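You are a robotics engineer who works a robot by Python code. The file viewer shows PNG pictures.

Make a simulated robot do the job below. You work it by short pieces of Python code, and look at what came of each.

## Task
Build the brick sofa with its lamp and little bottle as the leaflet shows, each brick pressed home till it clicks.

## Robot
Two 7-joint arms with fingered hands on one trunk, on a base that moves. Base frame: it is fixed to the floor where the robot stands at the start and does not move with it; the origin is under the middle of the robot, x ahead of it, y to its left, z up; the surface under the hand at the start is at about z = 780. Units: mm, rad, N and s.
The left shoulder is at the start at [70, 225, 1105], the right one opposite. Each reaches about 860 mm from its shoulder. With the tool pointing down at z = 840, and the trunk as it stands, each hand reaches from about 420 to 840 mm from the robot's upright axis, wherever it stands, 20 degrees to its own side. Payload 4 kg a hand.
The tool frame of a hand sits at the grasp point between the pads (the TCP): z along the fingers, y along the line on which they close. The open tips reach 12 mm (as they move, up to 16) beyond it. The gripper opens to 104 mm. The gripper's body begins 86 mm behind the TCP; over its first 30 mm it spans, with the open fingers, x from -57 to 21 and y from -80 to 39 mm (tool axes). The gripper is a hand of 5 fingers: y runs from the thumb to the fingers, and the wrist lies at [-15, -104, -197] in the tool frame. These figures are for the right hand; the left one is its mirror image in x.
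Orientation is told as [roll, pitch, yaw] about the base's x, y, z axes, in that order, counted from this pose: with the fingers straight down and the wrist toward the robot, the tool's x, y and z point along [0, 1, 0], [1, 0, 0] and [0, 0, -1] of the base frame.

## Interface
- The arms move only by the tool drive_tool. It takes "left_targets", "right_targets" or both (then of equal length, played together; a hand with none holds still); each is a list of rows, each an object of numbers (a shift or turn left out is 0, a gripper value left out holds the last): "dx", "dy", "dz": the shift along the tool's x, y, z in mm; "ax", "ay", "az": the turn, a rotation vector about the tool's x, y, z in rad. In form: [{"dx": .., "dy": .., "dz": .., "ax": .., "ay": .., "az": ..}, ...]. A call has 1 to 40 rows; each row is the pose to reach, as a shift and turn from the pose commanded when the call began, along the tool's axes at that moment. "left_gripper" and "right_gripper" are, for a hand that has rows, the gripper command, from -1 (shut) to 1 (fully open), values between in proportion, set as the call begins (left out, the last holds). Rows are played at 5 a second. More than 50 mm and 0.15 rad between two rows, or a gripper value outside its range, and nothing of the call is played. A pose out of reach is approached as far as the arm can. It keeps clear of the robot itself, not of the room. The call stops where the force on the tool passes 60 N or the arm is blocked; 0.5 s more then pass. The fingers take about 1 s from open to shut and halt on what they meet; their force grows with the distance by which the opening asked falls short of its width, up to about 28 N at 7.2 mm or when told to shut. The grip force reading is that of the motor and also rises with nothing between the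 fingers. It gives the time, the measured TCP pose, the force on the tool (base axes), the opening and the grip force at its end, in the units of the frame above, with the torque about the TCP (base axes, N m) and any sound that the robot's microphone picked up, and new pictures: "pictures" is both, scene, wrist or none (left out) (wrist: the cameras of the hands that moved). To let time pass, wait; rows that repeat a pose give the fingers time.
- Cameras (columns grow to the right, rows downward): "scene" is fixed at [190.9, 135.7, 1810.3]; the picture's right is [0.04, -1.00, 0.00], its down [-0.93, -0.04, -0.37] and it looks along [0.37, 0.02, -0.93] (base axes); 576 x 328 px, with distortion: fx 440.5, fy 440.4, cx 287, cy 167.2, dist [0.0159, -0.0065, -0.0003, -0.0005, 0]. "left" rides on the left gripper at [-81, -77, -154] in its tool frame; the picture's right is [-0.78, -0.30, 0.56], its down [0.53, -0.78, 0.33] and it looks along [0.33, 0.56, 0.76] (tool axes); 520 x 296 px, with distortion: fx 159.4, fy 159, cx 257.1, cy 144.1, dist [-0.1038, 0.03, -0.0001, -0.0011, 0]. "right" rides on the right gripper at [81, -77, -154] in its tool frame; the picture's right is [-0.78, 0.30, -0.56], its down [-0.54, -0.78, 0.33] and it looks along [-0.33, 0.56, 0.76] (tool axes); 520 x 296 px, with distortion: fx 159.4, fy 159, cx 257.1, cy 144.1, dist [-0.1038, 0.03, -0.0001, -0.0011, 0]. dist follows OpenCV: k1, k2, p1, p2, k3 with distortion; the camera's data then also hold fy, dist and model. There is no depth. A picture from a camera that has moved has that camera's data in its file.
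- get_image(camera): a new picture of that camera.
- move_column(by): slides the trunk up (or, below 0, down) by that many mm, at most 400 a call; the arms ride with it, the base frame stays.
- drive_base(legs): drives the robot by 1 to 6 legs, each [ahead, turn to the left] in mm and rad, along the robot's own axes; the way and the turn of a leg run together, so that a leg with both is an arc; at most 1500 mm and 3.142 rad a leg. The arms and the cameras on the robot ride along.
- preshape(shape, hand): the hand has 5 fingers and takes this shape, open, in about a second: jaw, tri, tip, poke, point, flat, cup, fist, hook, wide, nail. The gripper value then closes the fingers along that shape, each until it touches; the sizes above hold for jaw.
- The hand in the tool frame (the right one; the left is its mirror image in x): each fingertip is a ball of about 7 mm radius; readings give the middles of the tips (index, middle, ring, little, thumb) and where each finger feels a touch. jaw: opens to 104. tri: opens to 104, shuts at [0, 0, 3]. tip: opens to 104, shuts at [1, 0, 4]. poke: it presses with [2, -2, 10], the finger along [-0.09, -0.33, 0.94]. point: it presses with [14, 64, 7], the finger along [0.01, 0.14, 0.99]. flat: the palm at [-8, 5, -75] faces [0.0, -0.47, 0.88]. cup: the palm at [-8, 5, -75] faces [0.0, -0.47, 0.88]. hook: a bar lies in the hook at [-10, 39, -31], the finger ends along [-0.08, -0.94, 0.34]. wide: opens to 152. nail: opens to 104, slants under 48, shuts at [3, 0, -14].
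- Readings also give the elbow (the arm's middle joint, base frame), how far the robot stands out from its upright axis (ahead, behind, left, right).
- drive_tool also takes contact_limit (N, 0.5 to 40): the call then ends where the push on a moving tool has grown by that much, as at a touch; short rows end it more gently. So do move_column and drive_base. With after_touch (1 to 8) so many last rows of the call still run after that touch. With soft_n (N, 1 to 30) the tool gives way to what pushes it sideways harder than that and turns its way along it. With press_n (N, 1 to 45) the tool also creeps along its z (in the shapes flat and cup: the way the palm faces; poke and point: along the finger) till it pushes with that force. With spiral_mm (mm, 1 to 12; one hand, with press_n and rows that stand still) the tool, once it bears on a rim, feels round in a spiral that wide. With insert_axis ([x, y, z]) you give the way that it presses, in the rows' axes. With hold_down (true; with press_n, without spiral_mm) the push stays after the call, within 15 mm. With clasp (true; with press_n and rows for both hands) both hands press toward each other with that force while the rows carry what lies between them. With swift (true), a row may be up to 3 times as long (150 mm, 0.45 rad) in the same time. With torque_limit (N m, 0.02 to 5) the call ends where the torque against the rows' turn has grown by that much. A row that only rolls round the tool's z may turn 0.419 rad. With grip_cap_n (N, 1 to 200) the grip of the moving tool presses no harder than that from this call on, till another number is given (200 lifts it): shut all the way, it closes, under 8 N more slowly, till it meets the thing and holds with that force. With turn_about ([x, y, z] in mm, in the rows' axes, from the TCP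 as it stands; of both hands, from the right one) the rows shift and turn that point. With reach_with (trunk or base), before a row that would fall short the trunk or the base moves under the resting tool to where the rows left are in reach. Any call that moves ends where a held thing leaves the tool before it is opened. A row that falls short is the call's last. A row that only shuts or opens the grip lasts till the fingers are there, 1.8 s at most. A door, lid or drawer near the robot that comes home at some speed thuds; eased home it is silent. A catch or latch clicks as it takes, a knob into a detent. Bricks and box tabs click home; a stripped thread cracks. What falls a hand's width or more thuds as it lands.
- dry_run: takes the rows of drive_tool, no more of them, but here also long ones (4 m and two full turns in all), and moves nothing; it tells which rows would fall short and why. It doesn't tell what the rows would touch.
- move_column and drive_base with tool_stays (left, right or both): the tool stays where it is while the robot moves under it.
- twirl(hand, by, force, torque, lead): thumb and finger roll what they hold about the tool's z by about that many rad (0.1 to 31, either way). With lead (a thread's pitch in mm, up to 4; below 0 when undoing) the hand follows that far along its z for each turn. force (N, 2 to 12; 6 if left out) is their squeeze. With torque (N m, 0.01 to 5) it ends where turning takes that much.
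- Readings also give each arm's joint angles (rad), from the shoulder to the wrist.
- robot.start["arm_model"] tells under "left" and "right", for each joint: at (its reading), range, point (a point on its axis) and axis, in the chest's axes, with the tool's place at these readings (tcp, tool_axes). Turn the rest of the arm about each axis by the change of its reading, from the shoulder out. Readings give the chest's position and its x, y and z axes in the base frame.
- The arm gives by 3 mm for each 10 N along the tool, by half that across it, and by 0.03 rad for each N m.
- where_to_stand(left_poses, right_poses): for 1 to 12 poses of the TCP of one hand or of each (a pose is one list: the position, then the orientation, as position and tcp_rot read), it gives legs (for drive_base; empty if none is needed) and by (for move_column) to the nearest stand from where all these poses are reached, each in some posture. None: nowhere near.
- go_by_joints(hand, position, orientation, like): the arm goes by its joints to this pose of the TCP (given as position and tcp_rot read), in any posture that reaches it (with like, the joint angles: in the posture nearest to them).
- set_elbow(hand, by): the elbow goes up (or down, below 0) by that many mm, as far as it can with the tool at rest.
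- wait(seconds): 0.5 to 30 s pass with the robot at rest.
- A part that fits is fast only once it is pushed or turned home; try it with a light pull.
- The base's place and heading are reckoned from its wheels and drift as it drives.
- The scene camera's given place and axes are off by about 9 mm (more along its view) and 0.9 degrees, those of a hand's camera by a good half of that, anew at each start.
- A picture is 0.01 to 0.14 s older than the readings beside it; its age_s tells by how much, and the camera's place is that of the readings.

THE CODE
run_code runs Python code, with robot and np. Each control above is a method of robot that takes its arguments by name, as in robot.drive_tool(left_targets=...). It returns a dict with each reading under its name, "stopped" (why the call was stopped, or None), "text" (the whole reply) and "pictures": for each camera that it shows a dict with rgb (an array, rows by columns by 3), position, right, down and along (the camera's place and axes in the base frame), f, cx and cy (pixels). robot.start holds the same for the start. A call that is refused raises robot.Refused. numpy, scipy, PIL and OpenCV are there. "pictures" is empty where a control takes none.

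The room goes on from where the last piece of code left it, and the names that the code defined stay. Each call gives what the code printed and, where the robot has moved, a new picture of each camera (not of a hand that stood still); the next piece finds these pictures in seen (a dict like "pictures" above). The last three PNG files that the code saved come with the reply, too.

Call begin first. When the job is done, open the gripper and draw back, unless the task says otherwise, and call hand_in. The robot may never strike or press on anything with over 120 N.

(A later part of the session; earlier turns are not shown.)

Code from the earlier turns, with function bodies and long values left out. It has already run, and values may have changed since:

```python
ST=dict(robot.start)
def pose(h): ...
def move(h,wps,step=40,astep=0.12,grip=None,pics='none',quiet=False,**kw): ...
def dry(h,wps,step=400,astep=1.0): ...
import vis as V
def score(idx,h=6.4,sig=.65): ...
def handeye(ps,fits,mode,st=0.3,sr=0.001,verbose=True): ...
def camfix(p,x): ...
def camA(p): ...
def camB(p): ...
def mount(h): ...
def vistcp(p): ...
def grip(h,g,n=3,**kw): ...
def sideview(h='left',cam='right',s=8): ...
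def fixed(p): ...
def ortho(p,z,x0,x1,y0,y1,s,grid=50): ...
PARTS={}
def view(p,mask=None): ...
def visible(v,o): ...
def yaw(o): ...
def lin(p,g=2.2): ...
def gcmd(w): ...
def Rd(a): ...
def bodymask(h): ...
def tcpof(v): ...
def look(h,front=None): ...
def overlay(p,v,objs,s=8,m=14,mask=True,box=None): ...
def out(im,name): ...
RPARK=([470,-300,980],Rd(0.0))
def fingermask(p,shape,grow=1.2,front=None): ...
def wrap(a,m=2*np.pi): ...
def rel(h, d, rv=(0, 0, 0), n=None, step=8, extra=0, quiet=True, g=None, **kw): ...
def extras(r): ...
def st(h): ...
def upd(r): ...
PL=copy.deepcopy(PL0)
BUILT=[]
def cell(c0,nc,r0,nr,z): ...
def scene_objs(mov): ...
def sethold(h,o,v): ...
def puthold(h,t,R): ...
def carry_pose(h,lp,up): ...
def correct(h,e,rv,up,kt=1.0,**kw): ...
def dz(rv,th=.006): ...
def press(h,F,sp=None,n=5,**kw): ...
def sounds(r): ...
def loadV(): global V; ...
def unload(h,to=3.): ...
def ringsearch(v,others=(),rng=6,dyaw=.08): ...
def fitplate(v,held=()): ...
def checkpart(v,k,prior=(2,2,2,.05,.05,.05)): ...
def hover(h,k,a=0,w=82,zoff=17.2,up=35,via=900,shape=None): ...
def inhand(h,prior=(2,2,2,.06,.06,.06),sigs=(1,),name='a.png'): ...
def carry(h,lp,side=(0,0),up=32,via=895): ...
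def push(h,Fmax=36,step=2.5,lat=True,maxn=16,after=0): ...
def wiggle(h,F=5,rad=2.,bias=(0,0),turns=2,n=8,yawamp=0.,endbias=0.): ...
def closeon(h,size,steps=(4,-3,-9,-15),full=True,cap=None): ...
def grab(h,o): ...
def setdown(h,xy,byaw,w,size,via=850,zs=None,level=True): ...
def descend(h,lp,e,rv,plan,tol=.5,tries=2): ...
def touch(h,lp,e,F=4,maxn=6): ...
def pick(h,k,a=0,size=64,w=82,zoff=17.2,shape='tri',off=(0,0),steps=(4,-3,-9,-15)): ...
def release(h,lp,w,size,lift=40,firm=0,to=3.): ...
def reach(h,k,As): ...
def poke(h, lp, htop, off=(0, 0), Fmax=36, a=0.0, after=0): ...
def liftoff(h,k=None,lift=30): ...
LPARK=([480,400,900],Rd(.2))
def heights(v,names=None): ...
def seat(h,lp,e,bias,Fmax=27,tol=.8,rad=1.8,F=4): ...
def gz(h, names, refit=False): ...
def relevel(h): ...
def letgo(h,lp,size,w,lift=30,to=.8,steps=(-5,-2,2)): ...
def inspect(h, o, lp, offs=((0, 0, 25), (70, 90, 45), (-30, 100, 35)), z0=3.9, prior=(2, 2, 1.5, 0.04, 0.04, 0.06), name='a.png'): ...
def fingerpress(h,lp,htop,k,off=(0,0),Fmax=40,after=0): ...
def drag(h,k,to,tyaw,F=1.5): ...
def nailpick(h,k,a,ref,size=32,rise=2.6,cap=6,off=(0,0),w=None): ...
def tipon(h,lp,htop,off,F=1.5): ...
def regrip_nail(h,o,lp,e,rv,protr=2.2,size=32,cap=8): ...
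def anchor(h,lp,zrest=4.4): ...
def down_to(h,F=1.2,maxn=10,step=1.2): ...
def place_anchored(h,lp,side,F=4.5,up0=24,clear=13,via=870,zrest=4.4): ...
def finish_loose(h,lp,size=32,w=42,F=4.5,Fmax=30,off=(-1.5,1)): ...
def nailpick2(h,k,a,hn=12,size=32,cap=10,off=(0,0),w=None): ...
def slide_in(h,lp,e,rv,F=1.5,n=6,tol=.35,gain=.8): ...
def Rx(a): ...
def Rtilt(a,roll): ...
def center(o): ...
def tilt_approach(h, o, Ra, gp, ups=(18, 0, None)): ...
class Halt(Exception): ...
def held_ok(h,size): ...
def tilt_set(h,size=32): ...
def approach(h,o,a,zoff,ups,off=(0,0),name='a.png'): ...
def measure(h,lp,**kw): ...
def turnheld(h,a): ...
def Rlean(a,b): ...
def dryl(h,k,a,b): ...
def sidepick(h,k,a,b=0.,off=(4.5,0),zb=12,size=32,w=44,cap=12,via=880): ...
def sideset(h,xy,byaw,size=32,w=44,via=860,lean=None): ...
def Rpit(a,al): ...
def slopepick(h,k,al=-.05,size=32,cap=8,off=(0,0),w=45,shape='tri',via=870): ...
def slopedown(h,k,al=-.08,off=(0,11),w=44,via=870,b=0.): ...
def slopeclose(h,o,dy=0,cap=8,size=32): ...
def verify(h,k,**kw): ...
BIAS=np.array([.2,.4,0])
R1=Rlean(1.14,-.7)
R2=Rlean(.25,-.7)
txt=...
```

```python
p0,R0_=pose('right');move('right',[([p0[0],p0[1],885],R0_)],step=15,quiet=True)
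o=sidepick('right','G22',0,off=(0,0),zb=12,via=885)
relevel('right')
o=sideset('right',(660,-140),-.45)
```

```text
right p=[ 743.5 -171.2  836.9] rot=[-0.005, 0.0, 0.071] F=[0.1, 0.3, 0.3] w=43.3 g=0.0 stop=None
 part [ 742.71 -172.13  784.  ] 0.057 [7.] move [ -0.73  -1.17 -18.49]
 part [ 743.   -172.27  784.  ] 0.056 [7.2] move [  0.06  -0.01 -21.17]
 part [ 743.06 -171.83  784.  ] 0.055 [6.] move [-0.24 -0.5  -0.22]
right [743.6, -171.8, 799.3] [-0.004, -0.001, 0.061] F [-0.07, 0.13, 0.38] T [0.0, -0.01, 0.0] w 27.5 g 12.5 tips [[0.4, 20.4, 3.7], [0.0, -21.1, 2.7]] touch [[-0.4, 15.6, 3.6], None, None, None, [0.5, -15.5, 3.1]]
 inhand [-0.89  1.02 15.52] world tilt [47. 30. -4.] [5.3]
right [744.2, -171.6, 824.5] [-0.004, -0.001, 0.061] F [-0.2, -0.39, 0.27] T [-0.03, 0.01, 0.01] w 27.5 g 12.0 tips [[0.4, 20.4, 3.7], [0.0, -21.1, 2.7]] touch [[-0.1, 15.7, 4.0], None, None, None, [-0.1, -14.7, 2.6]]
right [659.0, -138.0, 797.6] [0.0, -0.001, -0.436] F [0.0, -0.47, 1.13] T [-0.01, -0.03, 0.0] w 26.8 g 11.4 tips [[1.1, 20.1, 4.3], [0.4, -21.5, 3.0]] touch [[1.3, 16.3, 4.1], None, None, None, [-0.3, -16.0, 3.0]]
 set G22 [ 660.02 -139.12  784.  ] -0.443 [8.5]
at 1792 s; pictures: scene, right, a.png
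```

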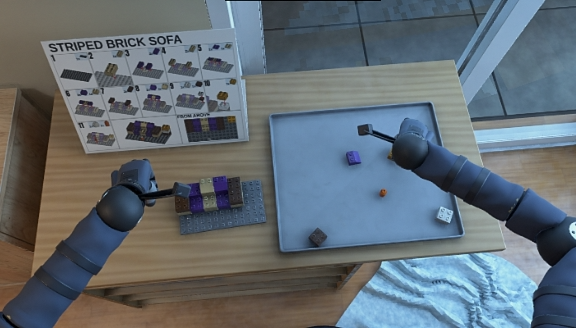

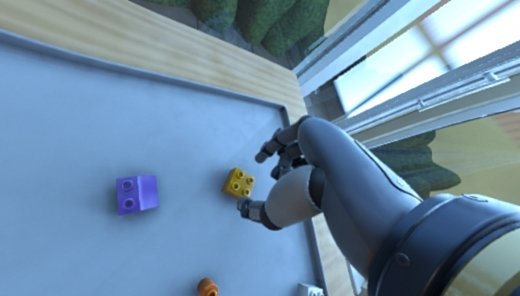

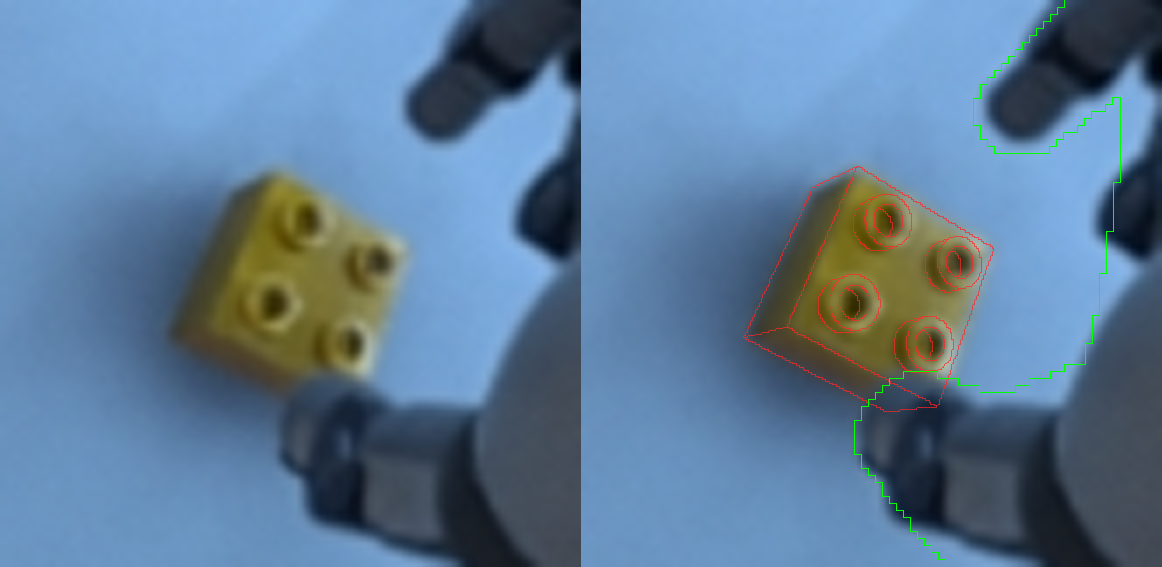

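```python
o=sidepick('right','W22',0,off=(0,0),zb=12.5,via=875)
relevel('right')
o=sideset('right',(525,-185),-.55)
move('right',[([560,-200,870],Rd(-.3)),([625,-240,835],Rd(0.1))],quiet=True)
o=PARTS['Wr'];v,p=look('right',o)
f=V.fit([v],[o],[5,5,0,0,0,0],iters=12,sigs=(2,1.5,1),ss=3,ground=0,sig=.85);print(o['t'],f['rms'])
out(overlay(p,v,[o],m=22,s=8),'c.png')
out(ortho(p,784,540,740,-300,-100,4),'b.png')
```

```text
right p=[ 498.  -243.2  837.2] rot=[-0.004, 0.007, -0.391] F=[0.3, 0.9, 1.1] w=41.7 g=0.1 stop=None
 part [ 499.01 -243.88  784.  ] -0.391 [12.8] move [  1.26  -0.62 -18.86]
 part [ 500.22 -245.56  784.  ] -0.39 [12.1] move [  0.39   1.43 -19.24]
 part [ 500.66 -244.76  784.  ] -0.395 [9.2] move [-0.13 -0.11 -1.84]
right [500.3, -246.9, 798.2] [-0.001, -0.003, -0.395] F [0.1, 0.03, -0.06] T [0.01, 0.0, 0.01] w 26.2 g 11.5 tips [[0.3, 19.9, 3.7], [0.2, -20.8, 2.3]] touch [[-0.5, 15.5, 4.2], None, None, None, [-0.3, -15.7, 2.9]]
 inhand [ 1.73  0.19 16.45] world tilt [-388.   33.   41.] [12.2]
right [500.9, -244.5, 824.5] [-0.001, -0.003, -0.395] F [0.52, 0.0, 0.05] T [-0.01, 0.0, 0.01] w 26.2 g 12.3 tips [[0.3, 19.9, 3.7], [0.2, -20.8, 2.3]] touch [[0.4, 14.8, 3.9], None, None, None, [0.2, -15.8, 3.1]]
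right [524.9, -186.8, 798.5] [-0.009, -0.006, -0.558] F [-0.49, -0.34, 2.0] T [0.01, -0.01, 0.0] w 26.3 g 11.7 tips [[0.3, 19.9, 3.7], [-0.6, -21.2, 2.6]] touch [[-0.6, 14.6, 4.2], None, None, None, [-0.8, -16.4, 2.5]]
 set W22 [ 525.67 -185.09  784.  ] -0.566 [12.8]
[ 636.73 -233.26  784.  ] [np.float64(10.7)]
at 1826 s; pictures: scene, right, a.png, c.png, b.png
```

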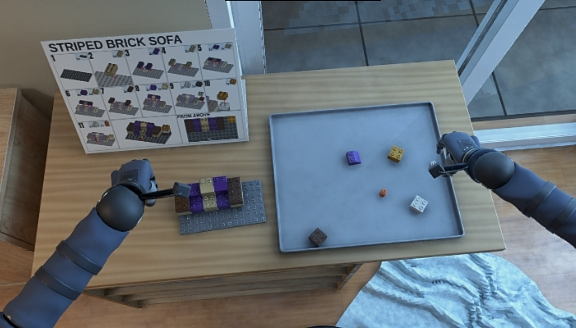

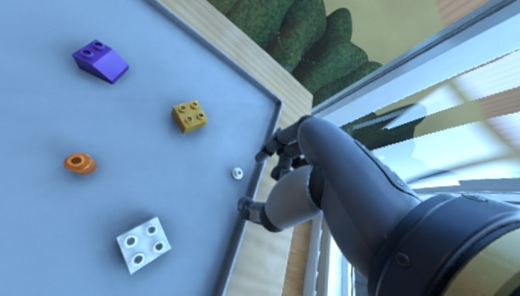

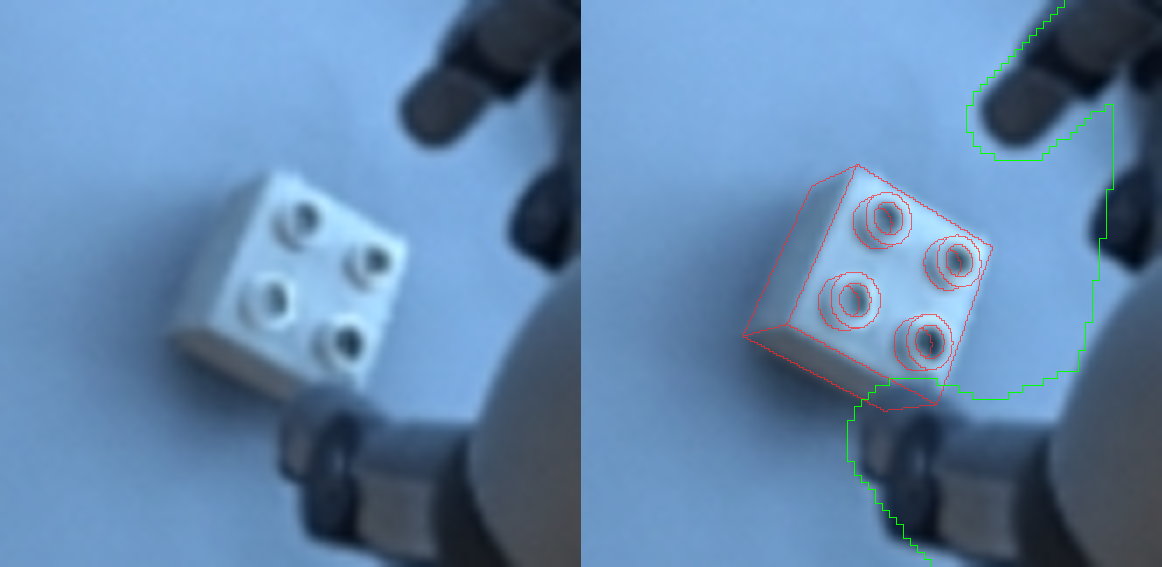

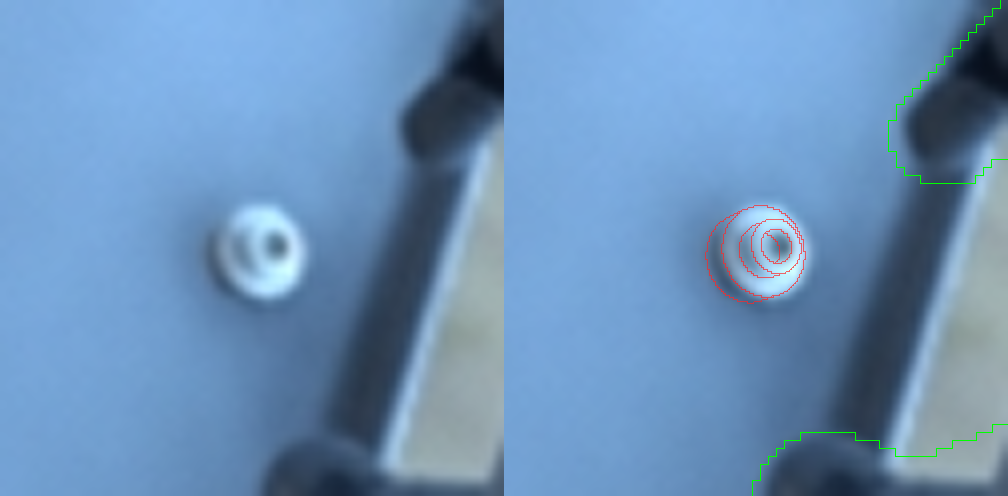

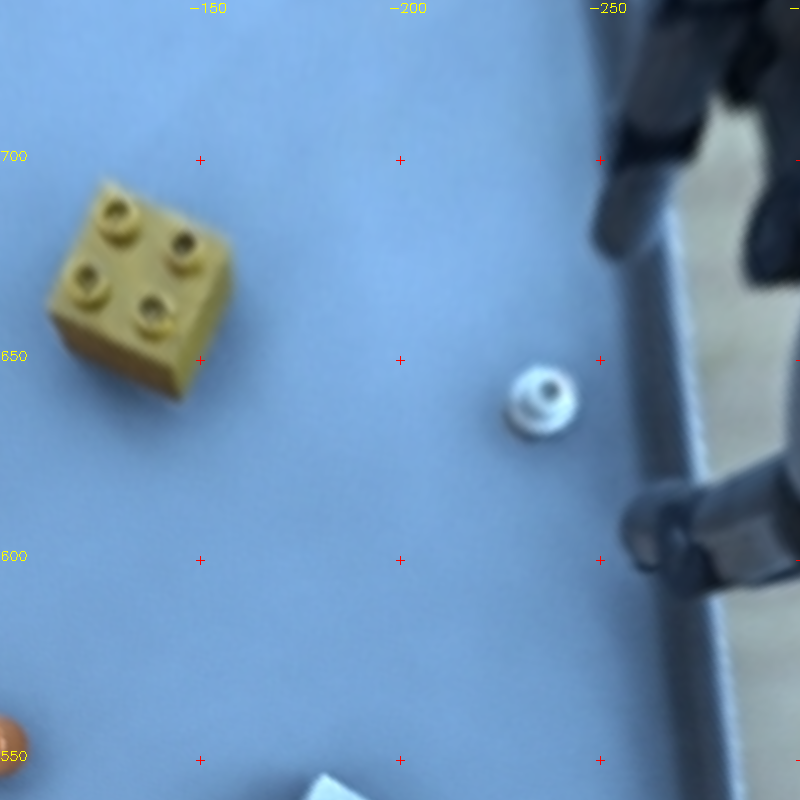

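```python
move('right',[([625,-240,900],Rd(0.1)),RPARK],quiet=True)
o=sidepick('left','Psa',-np.pi/2,via=890)
relevel('left')
o=sideset('left',(590,25),0.35)
```

```text
left p=[647.6 -27.9 840.1] rot=[-0.002, 0.004, 0.222] F=[0.5, 0.4, -0.4] w=43.8 g=0.0 stop=None
 part [647.47 -32.12 784.  ] 1.805 [9.] move [ -0.12   0.01 -20.44]
 part [647.39 -32.01 784.  ] 1.807 [7.5] move [ -0.66  -0.87 -19.61]
 part [647.94 -31.99 784.  ] 1.814 [8.8] move [-0.68  0.11 -0.3 ]
left [647.8, -27.6, 799.5] [0.0, 0.004, 0.231] F [0.14, 0.0, -0.1] T [-0.02, -0.02, -0.01] w 27.3 g 12.3 tips [[-1.0, 20.0, 4.3], [-0.2, -20.8, 3.4]] touch [[-0.5, 14.0, 3.8], None, None, None, [-1.0, -15.7, 2.6]]
 inhand [-3.49  1.07 15.51] world tilt [1818.  -30.   -3.] [7.3]
left [647.1, -27.9, 825.3] [0.0, 0.006, 0.231] F [0.08, 0.4, -0.2] T [0.0, -0.01, -0.04] w 27.0 g 11.9 tips [[-0.2, 20.3, 4.0], [-0.1, -21.5, 3.1]] touch [[0.6, 15.8, 4.6], None, None, None, [0.0, -16.3, 3.1]]
left [593.3, 28.5, 798.7] [0.0, 0.01, -1.239] F [0.67, 0.09, 2.4] T [-0.04, -0.03, 0.03] w 27.7 g 11.8 tips [[-0.2, 20.3, 4.0], [-1.0, -21.0, 3.0]] touch [[0.0, 15.6, 4.5], None, None, None, [0.0, -16.1, 3.1]]
 set Psa [587.87  26.44 784.  ] 0.362 [8.]
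at 1866 s; pictures: scene, right, left, a.png
```

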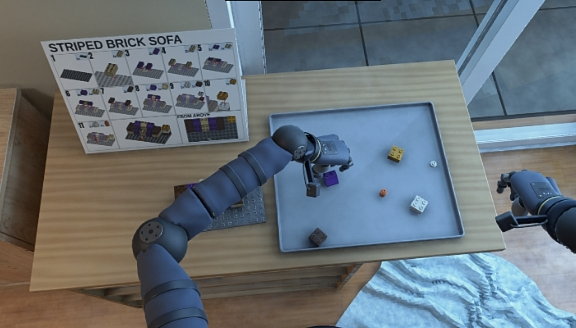

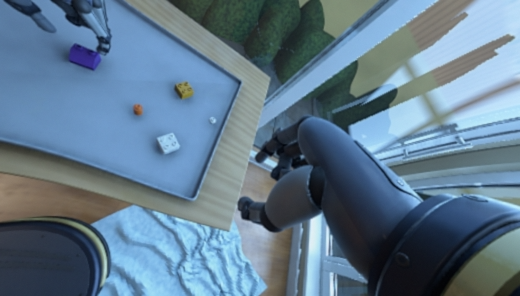

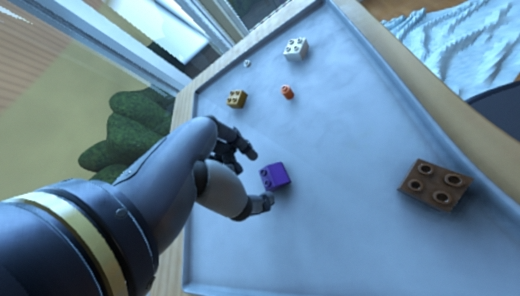

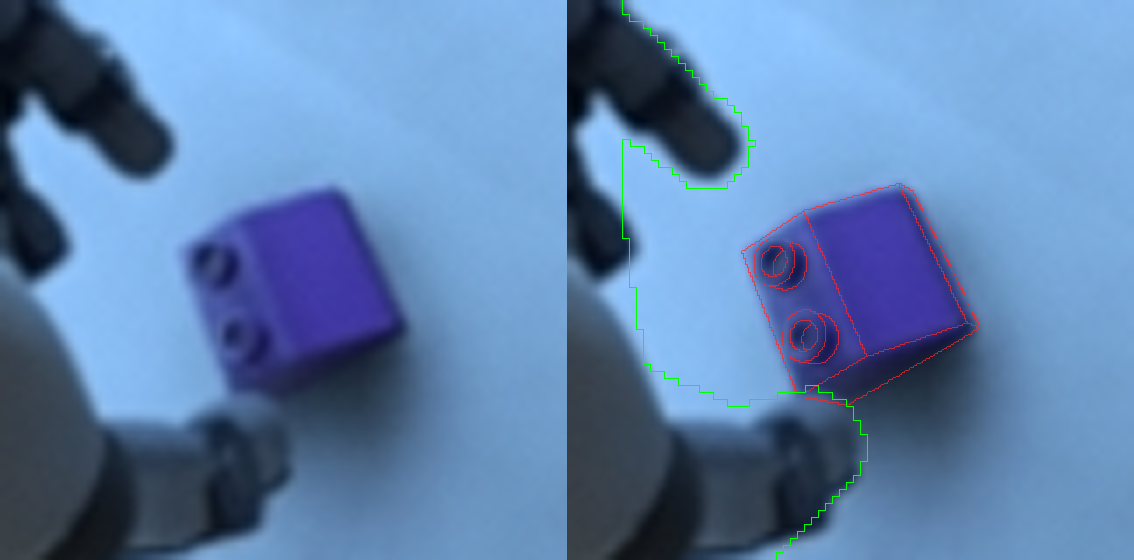

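```python
o=slopedown('left','Psa',off=(0,9.5))
tc=ST.get('left_touch')
v,p=look('left',o);t,R=tcpof(v);q=o['R'].T@(t-o['t']);print(q,tc)
if q[2]<-3.3 and (tc is None or tc[1] is None): slopeclose('left',o,dy=float(np.clip(10.3-q[1],-1.5,1.5)),cap=10)
```

```text
left p=[584.2  36.7 824.3] rot=[0.002, -0.079, 0.361] F=[0.1, -0.7, -0.5] w=43.5 g=0.0 stop=None
 part [588.07  26.95 784.  ] 0.324 [7.9] move [  1.65   0.19 -19.68]
 part [588.09  27.35 784.  ] 0.332 [7.1] move [ -1.14   0.7  -15.38]
 part [589.23  27.17 784.  ] 0.337 [6.4] move [ 1.06 -0.07  0.12]
left [586.9, 37.3, 780.6] [0.001, -0.078, 0.331] F [-0.91, -0.02, 3.94] T [0.0, 0.13, -0.02] w 43.5 g 0.1 tips [[-1.7, 29.4, -13.6], [-1.4, -29.9, -16.4]] touch [None, None, None, None, [3.3, -31.9, -7.1]]
tcp in part [-0.56  9.58 -4.03]
[-0.42  9.71 -4.03] [None, None, None, None, [2.8, -31.7, -6.6]]
left [587.0, 37.6, 780.9] [0.003, -0.078, 0.331] F [0.35, 0.23, 0.74] T [-0.01, 0.0, 0.0] w 43.8 g 0.1 tips [[-1.7, 29.4, -13.6], [-1.7, -29.5, -15.1]] touch [None, None, None, None, [2.1, -32.9, -6.5]]
[0.32, -0.05, 0.62] None
[-0.06, -0.11, 0.41] None
[-0.24, 0.08, 0.14] None
left [587.0, 37.7, 780.7] [0.003, -0.078, 0.331] F [0.06, 0.03, 0.4] T [-0.06, 0.02, -0.04] w 27.1 g 9.6 tips [[-2.2, 20.9, -14.7], [-1.4, -22.1, -15.4]] touch [[-0.8, 15.7, -11.6], None, None, None, [1.4, -15.9, -8.9]]
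grab [-9.74  1.16 -4.05]
 inhand [-9.97  1.16 -4.25] world tilt [334. -16.   4.] [6.1]
left [586.3, 36.3, 787.0] [0.004, -0.079, 0.332] F [0.07, 0.11, -0.32] T [0.04, 0.02, 0.0] w 27.3 g 10.3 tips [[-2.2, 20.9, -14.7], [-2.2, -20.9, -14.6]] touch [[-0.6, 16.9, -12.3], None, None, None, [0.9, -15.0, -9.5]]
at 1893 s; pictures: scene, left, a.png
```

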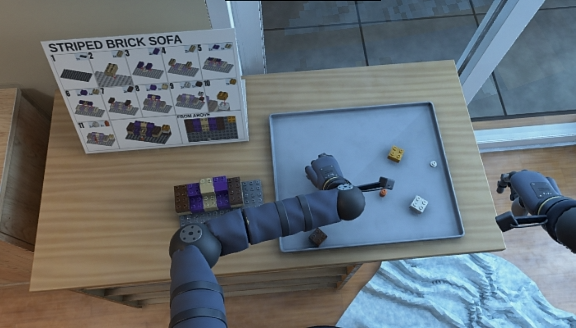

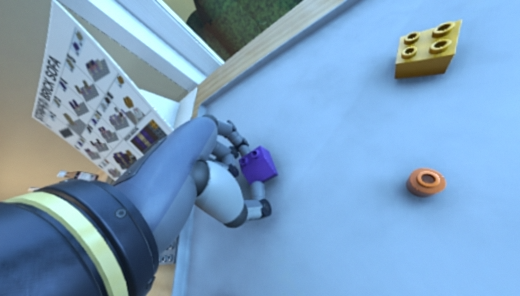

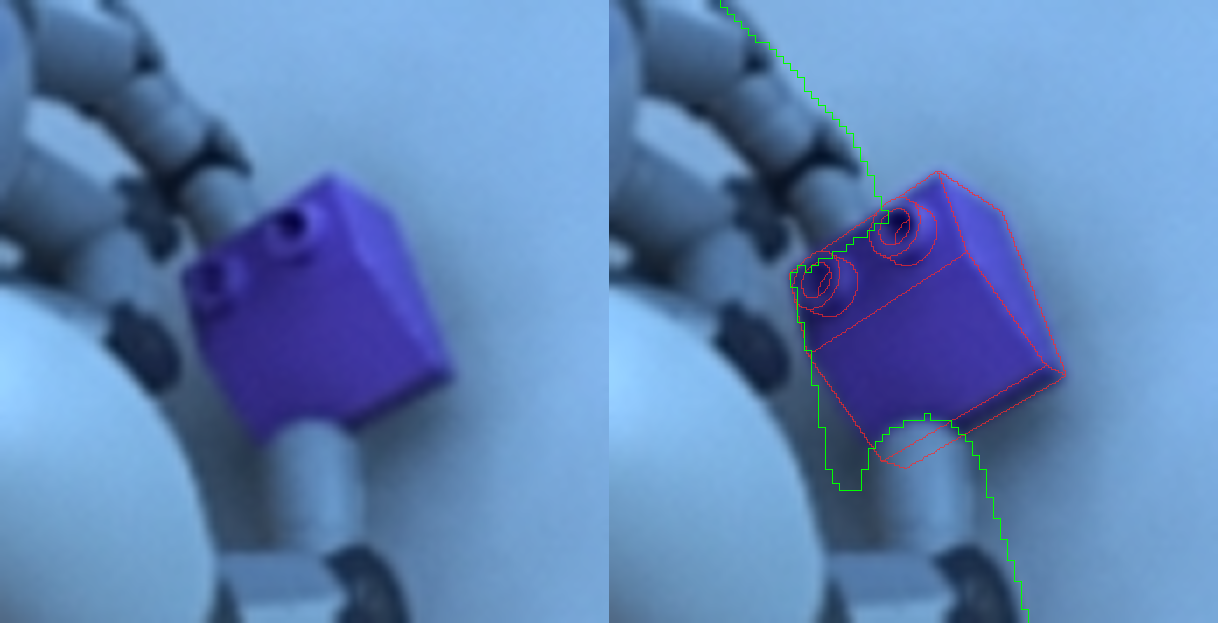

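```python
LPs=cell(2,2,5,2,38.4);h='left';side=np.array([-.5,3.5])
e,rv=carry(h,LPs,side,up=31,via=890)
correct(h,e-np.r_[side,0],dz(rv,.005),14,kt=.7,contact_limit=3);e,rv=measure(h,LPs)
d=e-np.r_[side,0];d[:2]*=.7
correct(h,d,dz(rv,.008),8,kt=.35,contact_limit=3);e,rv=measure(h,LPs)
for i in range(5):
    d=(e-BIAS)[:2]
    if np.abs(d).max()<.5 and abs(rv[2])<.02: break
    rel(h,PL['R']@np.r_[-np.clip(d*.7,-1.5,1.5),np.clip(6.3-e[2],-1,1)*.7],[0,0,-dz(rv[2],.01)],n=2,extra=1);e,rv=measure(h,LPs)
down_to(h,F=.9,step=1.);e,rv=measure(h,LPs);st(h)
```

```text
pl [510.7 295.9 780.8] 0.175 [7.9 4.4] inh [-9.9  1.2 -4.3] ERR [-2.07  3.44 30.87] rot [ 16. -16. -13.] F [ 0.3 -0.2 -0.2]
 pl [511.2 296.9 780.6] 0.174 [7.8 3.8] inh [-9.9  1.3 -4.3] ERR [-0.49  4.84 14.32] rot [ 12.   3. -21.] F [-0.2  0.3  0.1]
 pl [511.7 295.2 780.8] 0.176 [8.5 4.3] inh [-9.9  1.3 -4.3] ERR [-0.14  4.11  7.31] rot [ 29. -11.  27.] F [ 0.4  0.1 -0. ]
 pl [510.8 296.4 780.8] 0.176 [8.7 4.7] inh [-9.4  1.3 -4.4] ERR [-0.14  2.21  6.96] rot [59. -3. 27.] F [ 0.1 -0.1 -0.4]
 pl [510.8 294.9 781.1] 0.172 [7.5 3.7] inh [-9.2  1.4 -4.3] ERR [-0.24  1.74  7.56] rot [ 39.   0. -14.] F [-0.3  0.6 -0.1]
 pl [510.7 295.1 781. ] 0.169 [9.7 5.4] inh [-9.2  1.6 -4.3] ERR [-0.08  1.72  7.17] rot [ 27.  -7. -22.] F [-0.2  0.1 -0.4]
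 pl [511.5 293.7 780.6] 0.166 [8.2 4.6] inh [-9.4  1.4 -4.3] ERR [0.49 1.26 7.31] rot [ 19.  -5. -17.] F [-0.4 -0.1 -0. ]
 pl [511.3 293.8 780.4] 0.168 [8.3 4.2] inh [-9.3  1.5 -4.3] ERR [0.76 1.33 5.94] rot [27. -9.  1.] F [-0.1  0.1 -0.2]
 pl [511.5 292.9 780.9] 0.166 [8.7 4.1] inh [-8.8  1.8 -4.3] ERR [0.27 1.87 2.12] rot [49. -4. 25.] F [-0.  1.  2.]
left [538.9, 364.1, 823.5] [-0.015, -0.058, 0.181] F [-0.04, 0.98, 1.98] T [-0.03, 0.0, 0.0] w 27.2 g 9.9 tips [[-2.2, 20.9, -14.7], [-2.2, -20.9, -14.6]] touch [[0.5, 17.0, -11.9], None, None, None, [0.9, -15.1, -8.6]]
at 1912 s; pictures: scene, left, a.png
```

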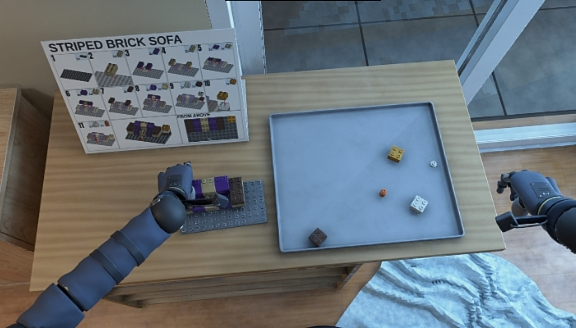

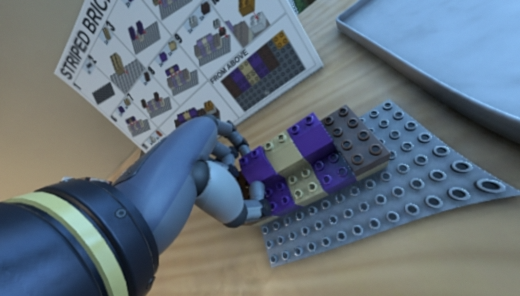

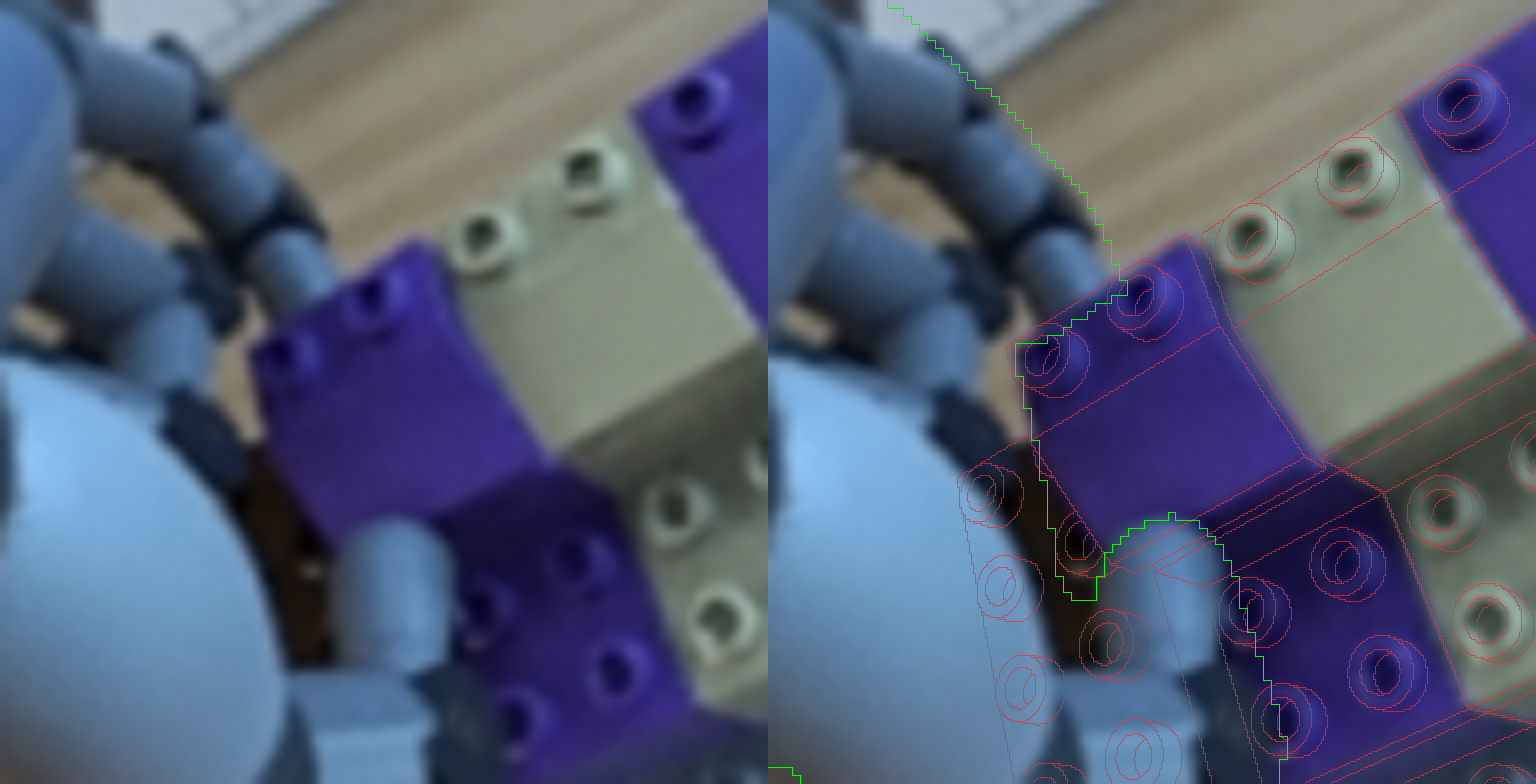

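```python
e,rv=anchor(h,LPs,3.7)
o=letgo('left',LPs,32,43,lift=32,to=1.2)
e,rv=inspect('left',o,LPs)
```

```text
anchored by 1.58 ERR [-0.84  0.94  3.7 ] [49. -4. 24.] inh [-9.7   0.79 -5.91]
unloaded [538.9, 364.1, 823.5] [0.1, 0.7, 1.8] [-0.03, 0.0, 0.0]
left [539.2, 366.1, 823.7] [-0.015, -0.058, 0.181] F [-0.48, 0.86, 1.59] T [0.04, 0.0, 0.01] w 43.3 g 0.1 tips [[-0.2, 27.7, -14.1], [-1.0, -29.1, -14.9]] touch [None, [5.1, 4.1, -24.9], None, None, None]
 inspect Psa ERR [-1.19 -0.65  3.97] rot [ -1. -25.  -0.] [4.5 5.7 4.8] sd [0.03 0.03 0.1 ]
at 1924 s; pictures: scene, left, a.png
```

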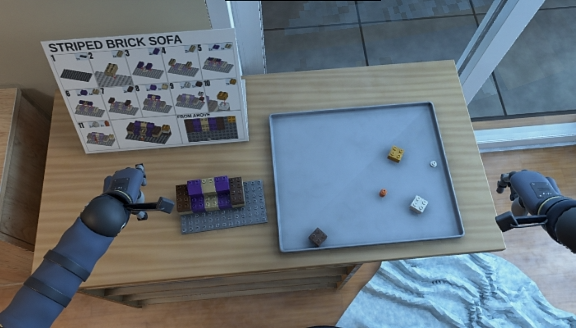

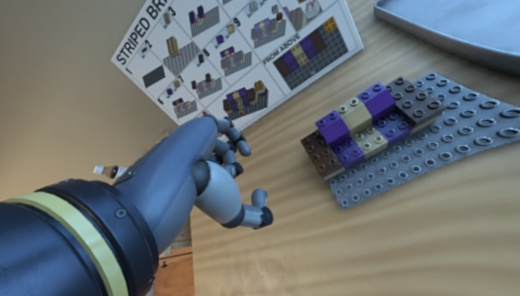

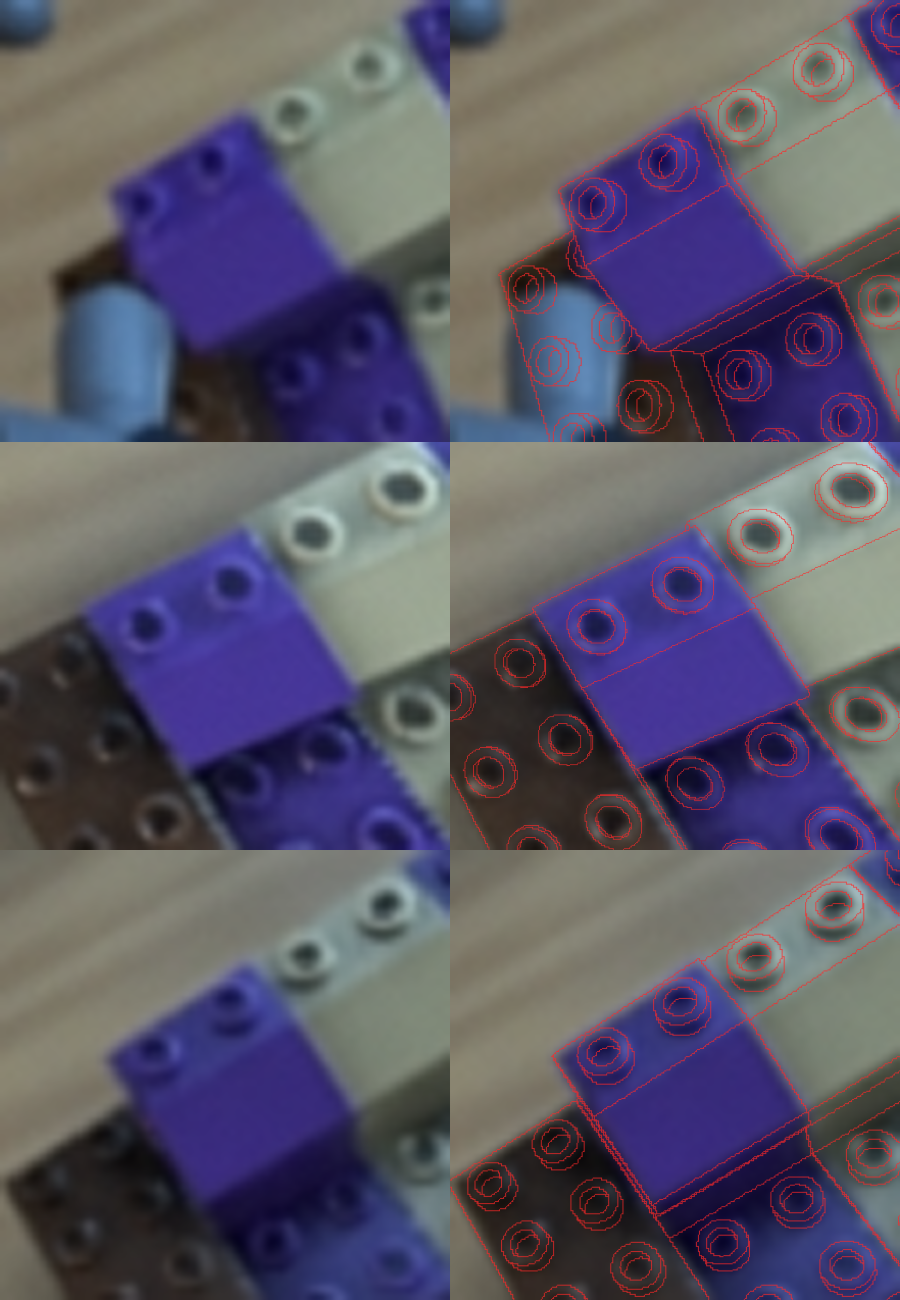

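```python
def tipto(h,lp,xyz,held=()):
    v,p=look(h);fitplate(v,held);t,R=tcpof(v);tip=np.array(ST[h+'_fingertips'][0])
    return PL['t']+PL['R']@(lp+np.array(xyz,float))-(t+R@tip)
upd(robot.preshape(shape='poke',hand=h))
move(h,[(PL['t']+PL['R']@(LPs+[-13,0,58]),Rd(yaw(PL)))],step=15,quiet=True)
rel(h,tipto(h,LPs,(-14,0,31),[o]),step=8,contact_limit=3)
d=tipto(h,LPs,(-14,0,27),[o]);print(d);rel(h,d*[.7,.7,1],step=2,contact_limit=2)
down_to(h,F=1.0,step=1.);st(h)
for i in range(3):
    r=rel(h,PL['R']@[.9,0,np.clip((ST[h+'_mean force'][2]-2)*.3,-.5,.5)],n=1,extra=2);print(ST[h+'_position'],ST[h+'_mean force'],r.get('heard'))
rel(h,PL['R']@[-3,0,6],n=2);rel(h,(0,0,25))
e,rv=inspect('left',o,LPs,offs=((10,30,30),(70,70,45),(-30,70,35)))
```

```text
[-0.81  0.73 -3.45]
left [528.5, 353.8, 847.7] [0.002, 0.004, 0.161] F [-0.02, -0.04, -0.27] T [-0.02, 0.02, 0.0] w 0.0 g 0.1 tips [[-2.0, -0.7, 2.6], [-6.1, -2.5, -41.5]] touch None
[527.2, 354.5, 847.3] [-0.43, -0.06, 0.27] None
[528.6, 354.1, 847.0] [-1.23, 0.08, 0.79] None
[530.8, 356.1, 845.7] [-0.65, -0.52, 2.21] None
 inspect Psa ERR [ 0.3  -0.44  3.79] rot [  24. -152.   -0.] [5.1 5.5 4.1] sd [0.05 0.03 0.13]
at 1949 s; pictures: scene, left, a.png
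```

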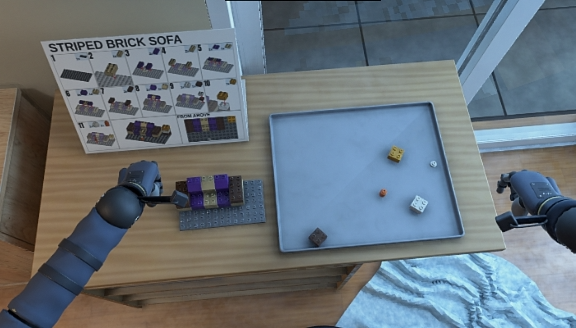

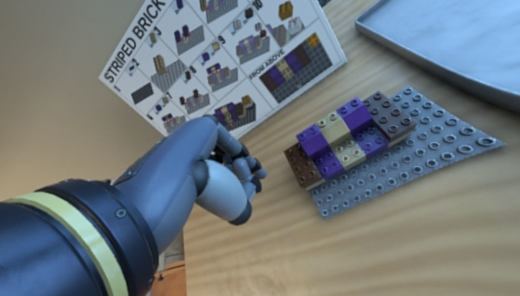

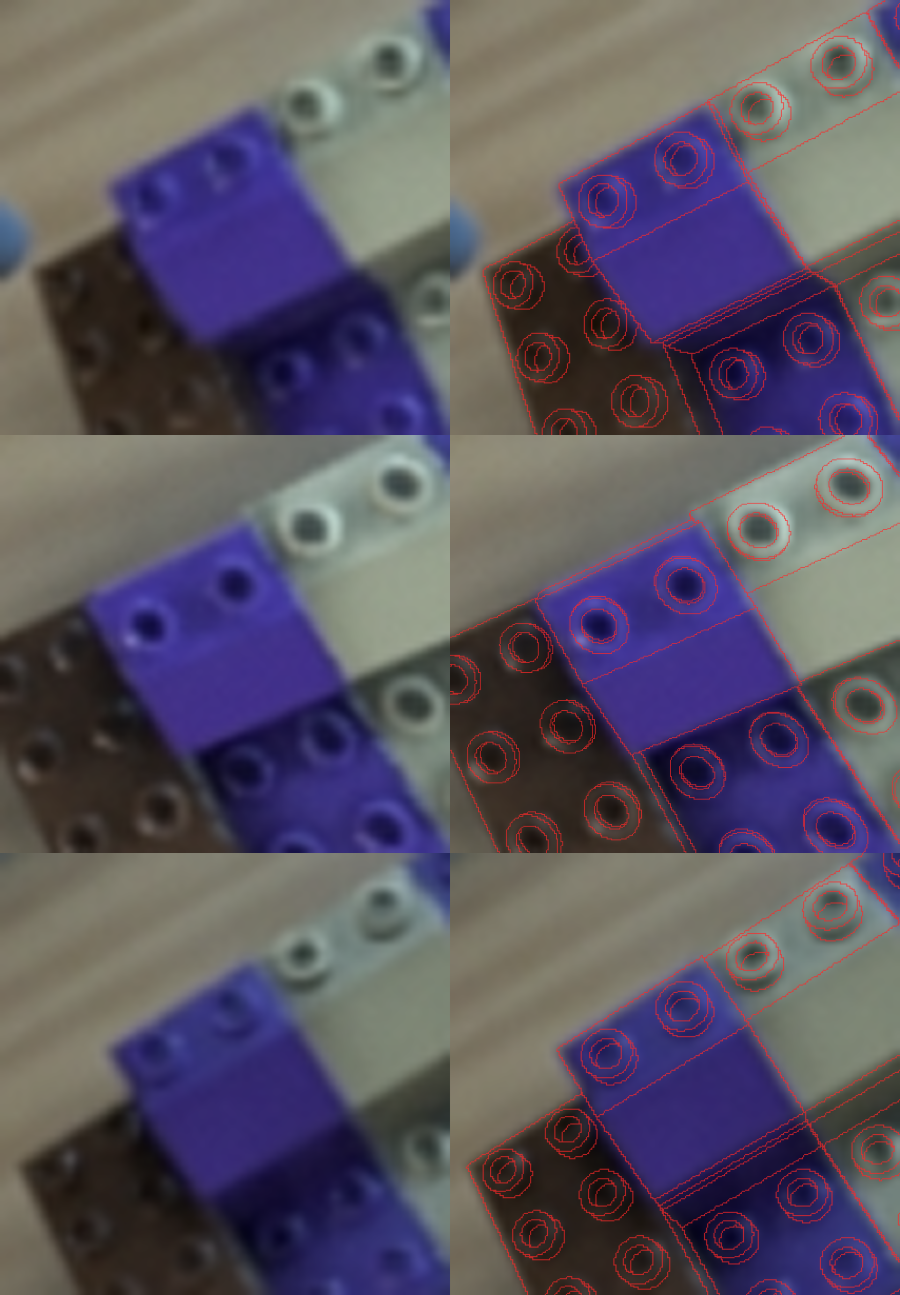

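```python
BUILT.append((o,LPs))
hd=fingerpress('left',LPs,19.2+4,'Psa',off=(0.8,0.3),Fmax=30,after=1);print(hd)
e,rv=verify('left','Psa',offs=((10,30,30),(70,70,45),(-30,70,35)))
```

```text
tip off [ 1.32 -0.69 -0.99]
left [551.9, 359.3, 859.1] [0.005, 0.002, 0.127] F None T [0.02, 0.02, -0.03] w 0.0 g 0.1 tips [[-1.8, -1.0, 2.9], [-6.1, -4.4, -41.2]] touch [[3.6, 2.6, 8.4], None, None, None, None]
push z/F 858.3/4 856.3/4 856.1/8 855.9/12 853.0/15* 852.9/18 heard: click F [-0.99, 3.28, 18.22] T [-0.04, -0.05, 0.03]
left [553.0, 359.9, 852.9] [0.002, -0.018, 0.126] F [-0.99, 3.28, 18.22] T [-0.04, -0.05, 0.03] w 0.0 g 0.0 tips [[-2.8, -1.7, 2.2], [-5.5, -3.0, -41.1]] touch [[-5.0, 0.8, 9.0], None, None, None, None]
unloaded [552.3, 358.9, 853.5] [0.6, -0.3, 2.6] [-0.02, 0.0, 0.0]
 plate [516.68 296.74 779.96] 0.12
 check Psa [ 0.86  1.18 -4.01] [-81. 109. -34.] [3.1] sd [0.41 0.46 1.01]
click
 inspect Psa ERR [ 0.25 -0.72 -0.25] rot [-28.   2.  -9.] [5.7 5.6 3.9] sd [0.04 0.03 0.12]
at 1969 s; pictures: scene, b.png, a.png
```

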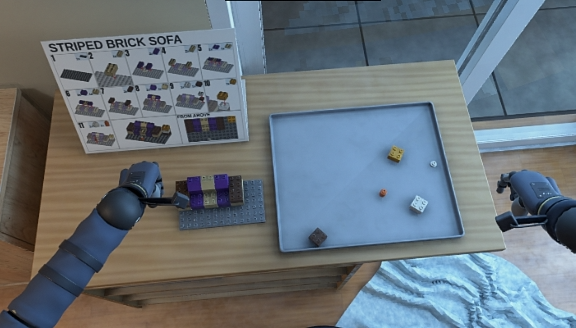

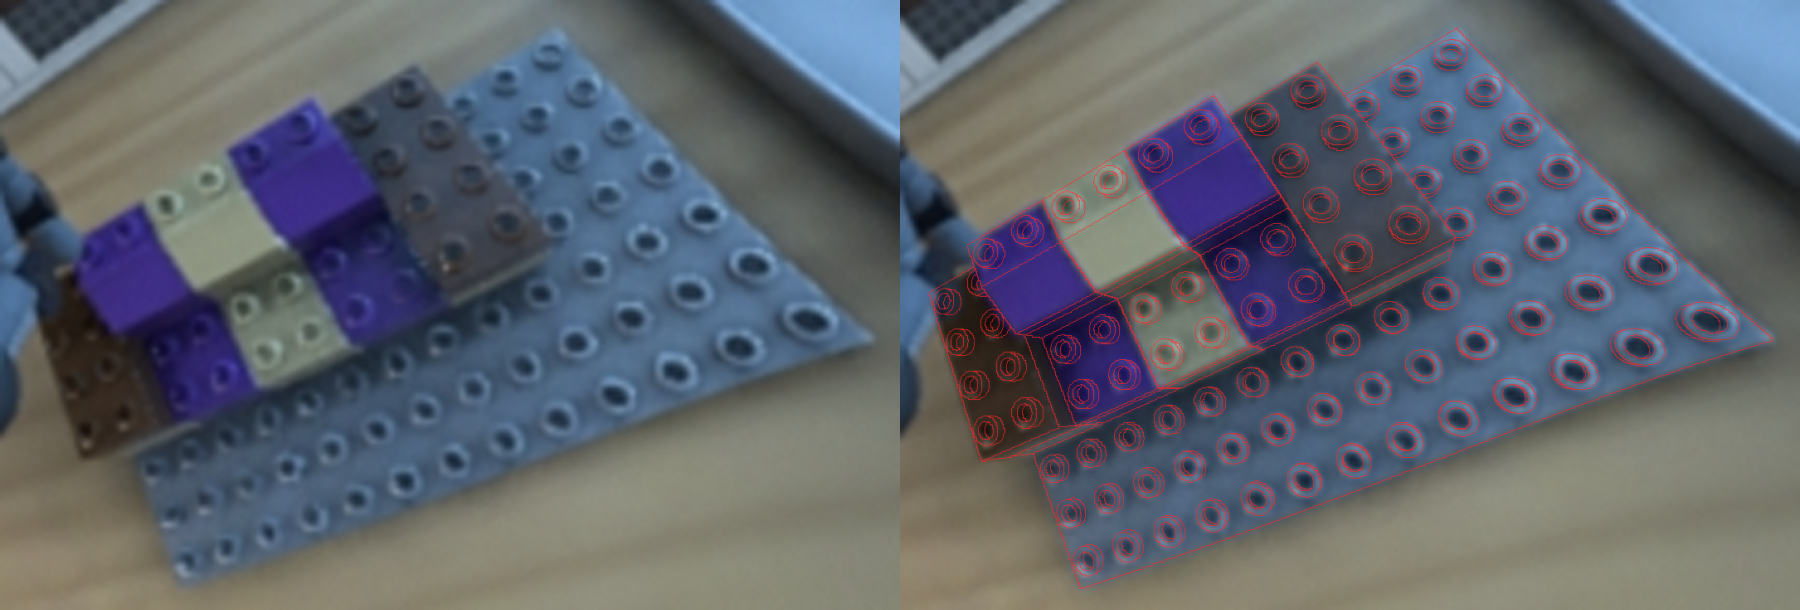

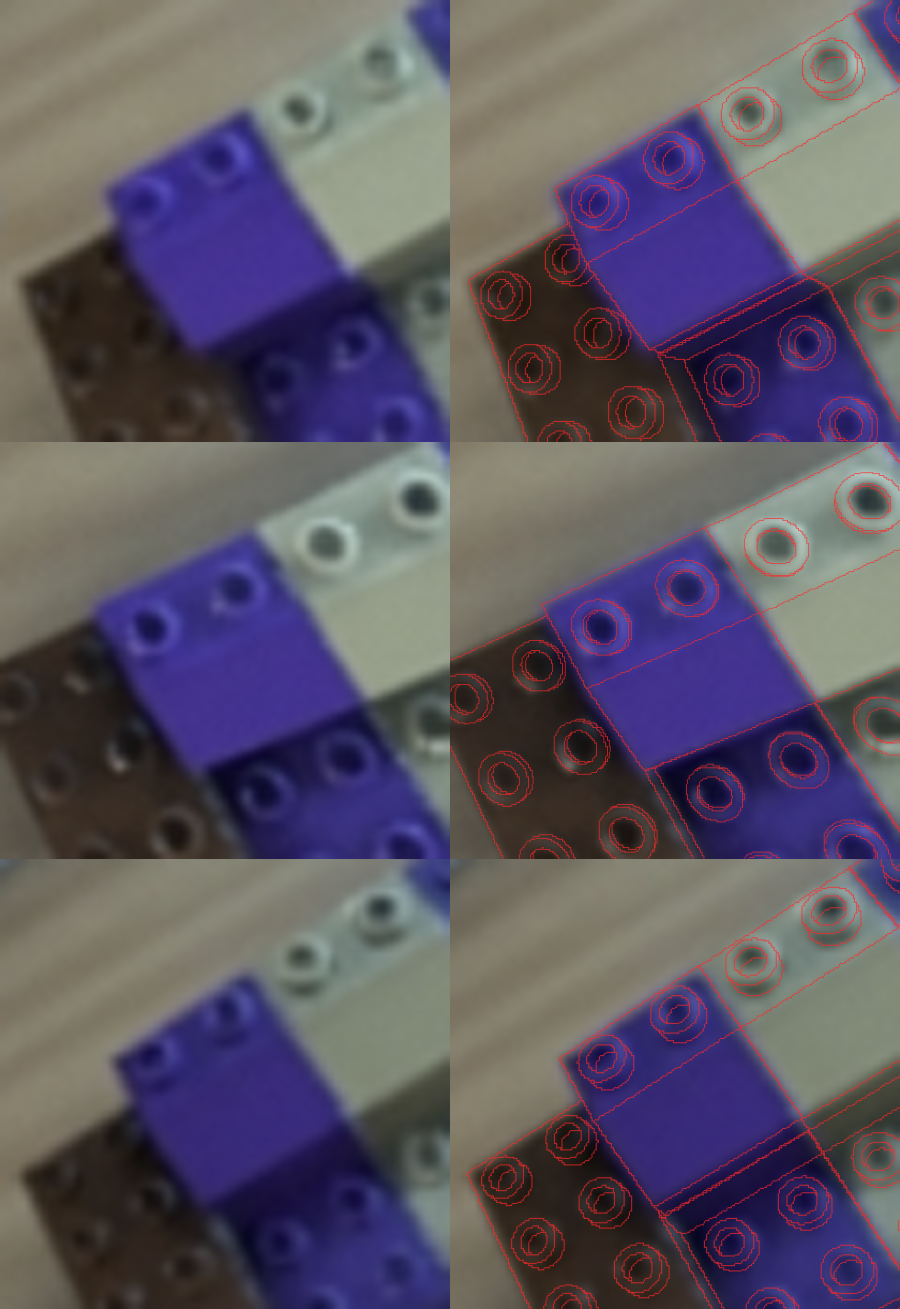

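```python
move('left',[([500,380,900],Rd(.1))],quiet=True)
upd(robot.preshape(shape='tip',hand='left'))
o=PARTS['B22'];VS=[];ims=[]
for pos,a in (((490,150,850),-0.0),((480,60,835),-.75),((440,120,835),-.3)):
    move('left',[(np.array(pos)*[1,1,0]+[0,0,880],Rd(a)),(pos,Rd(a))],grip=gcmd(44),quiet=True)
    v,p=look('left',o);VS.append((v,p));f=V.fit([v],[o],[4,4,0,0,0,.1],iters=8,sigs=(1.2,),ss=3,ground=0,sig=.85);print(o['t'],yaw(o),f['rms'],'cam',v[2])
    ims.append(np.vstack([ortho(p,z,380,490,0,120,5,grid=20) for z in (784,799)]))
out(np.hstack(ims),'b.png')
```

```text
[437.79  59.32 784.  ] -0.7361358269613085 [np.float64(4.4)] cam [ 411.96   65.31 1010.88]
[438.13  59.5  784.  ] -0.7411652644183027 [np.float64(4.2)] cam [367.03  53.18 988.32]
[437.57  58.78 784.  ] -0.7387565427938504 [np.float64(7.1)] cam [344.4   65.67 991.15]
at 1979 s; pictures: scene, left, b.png
```

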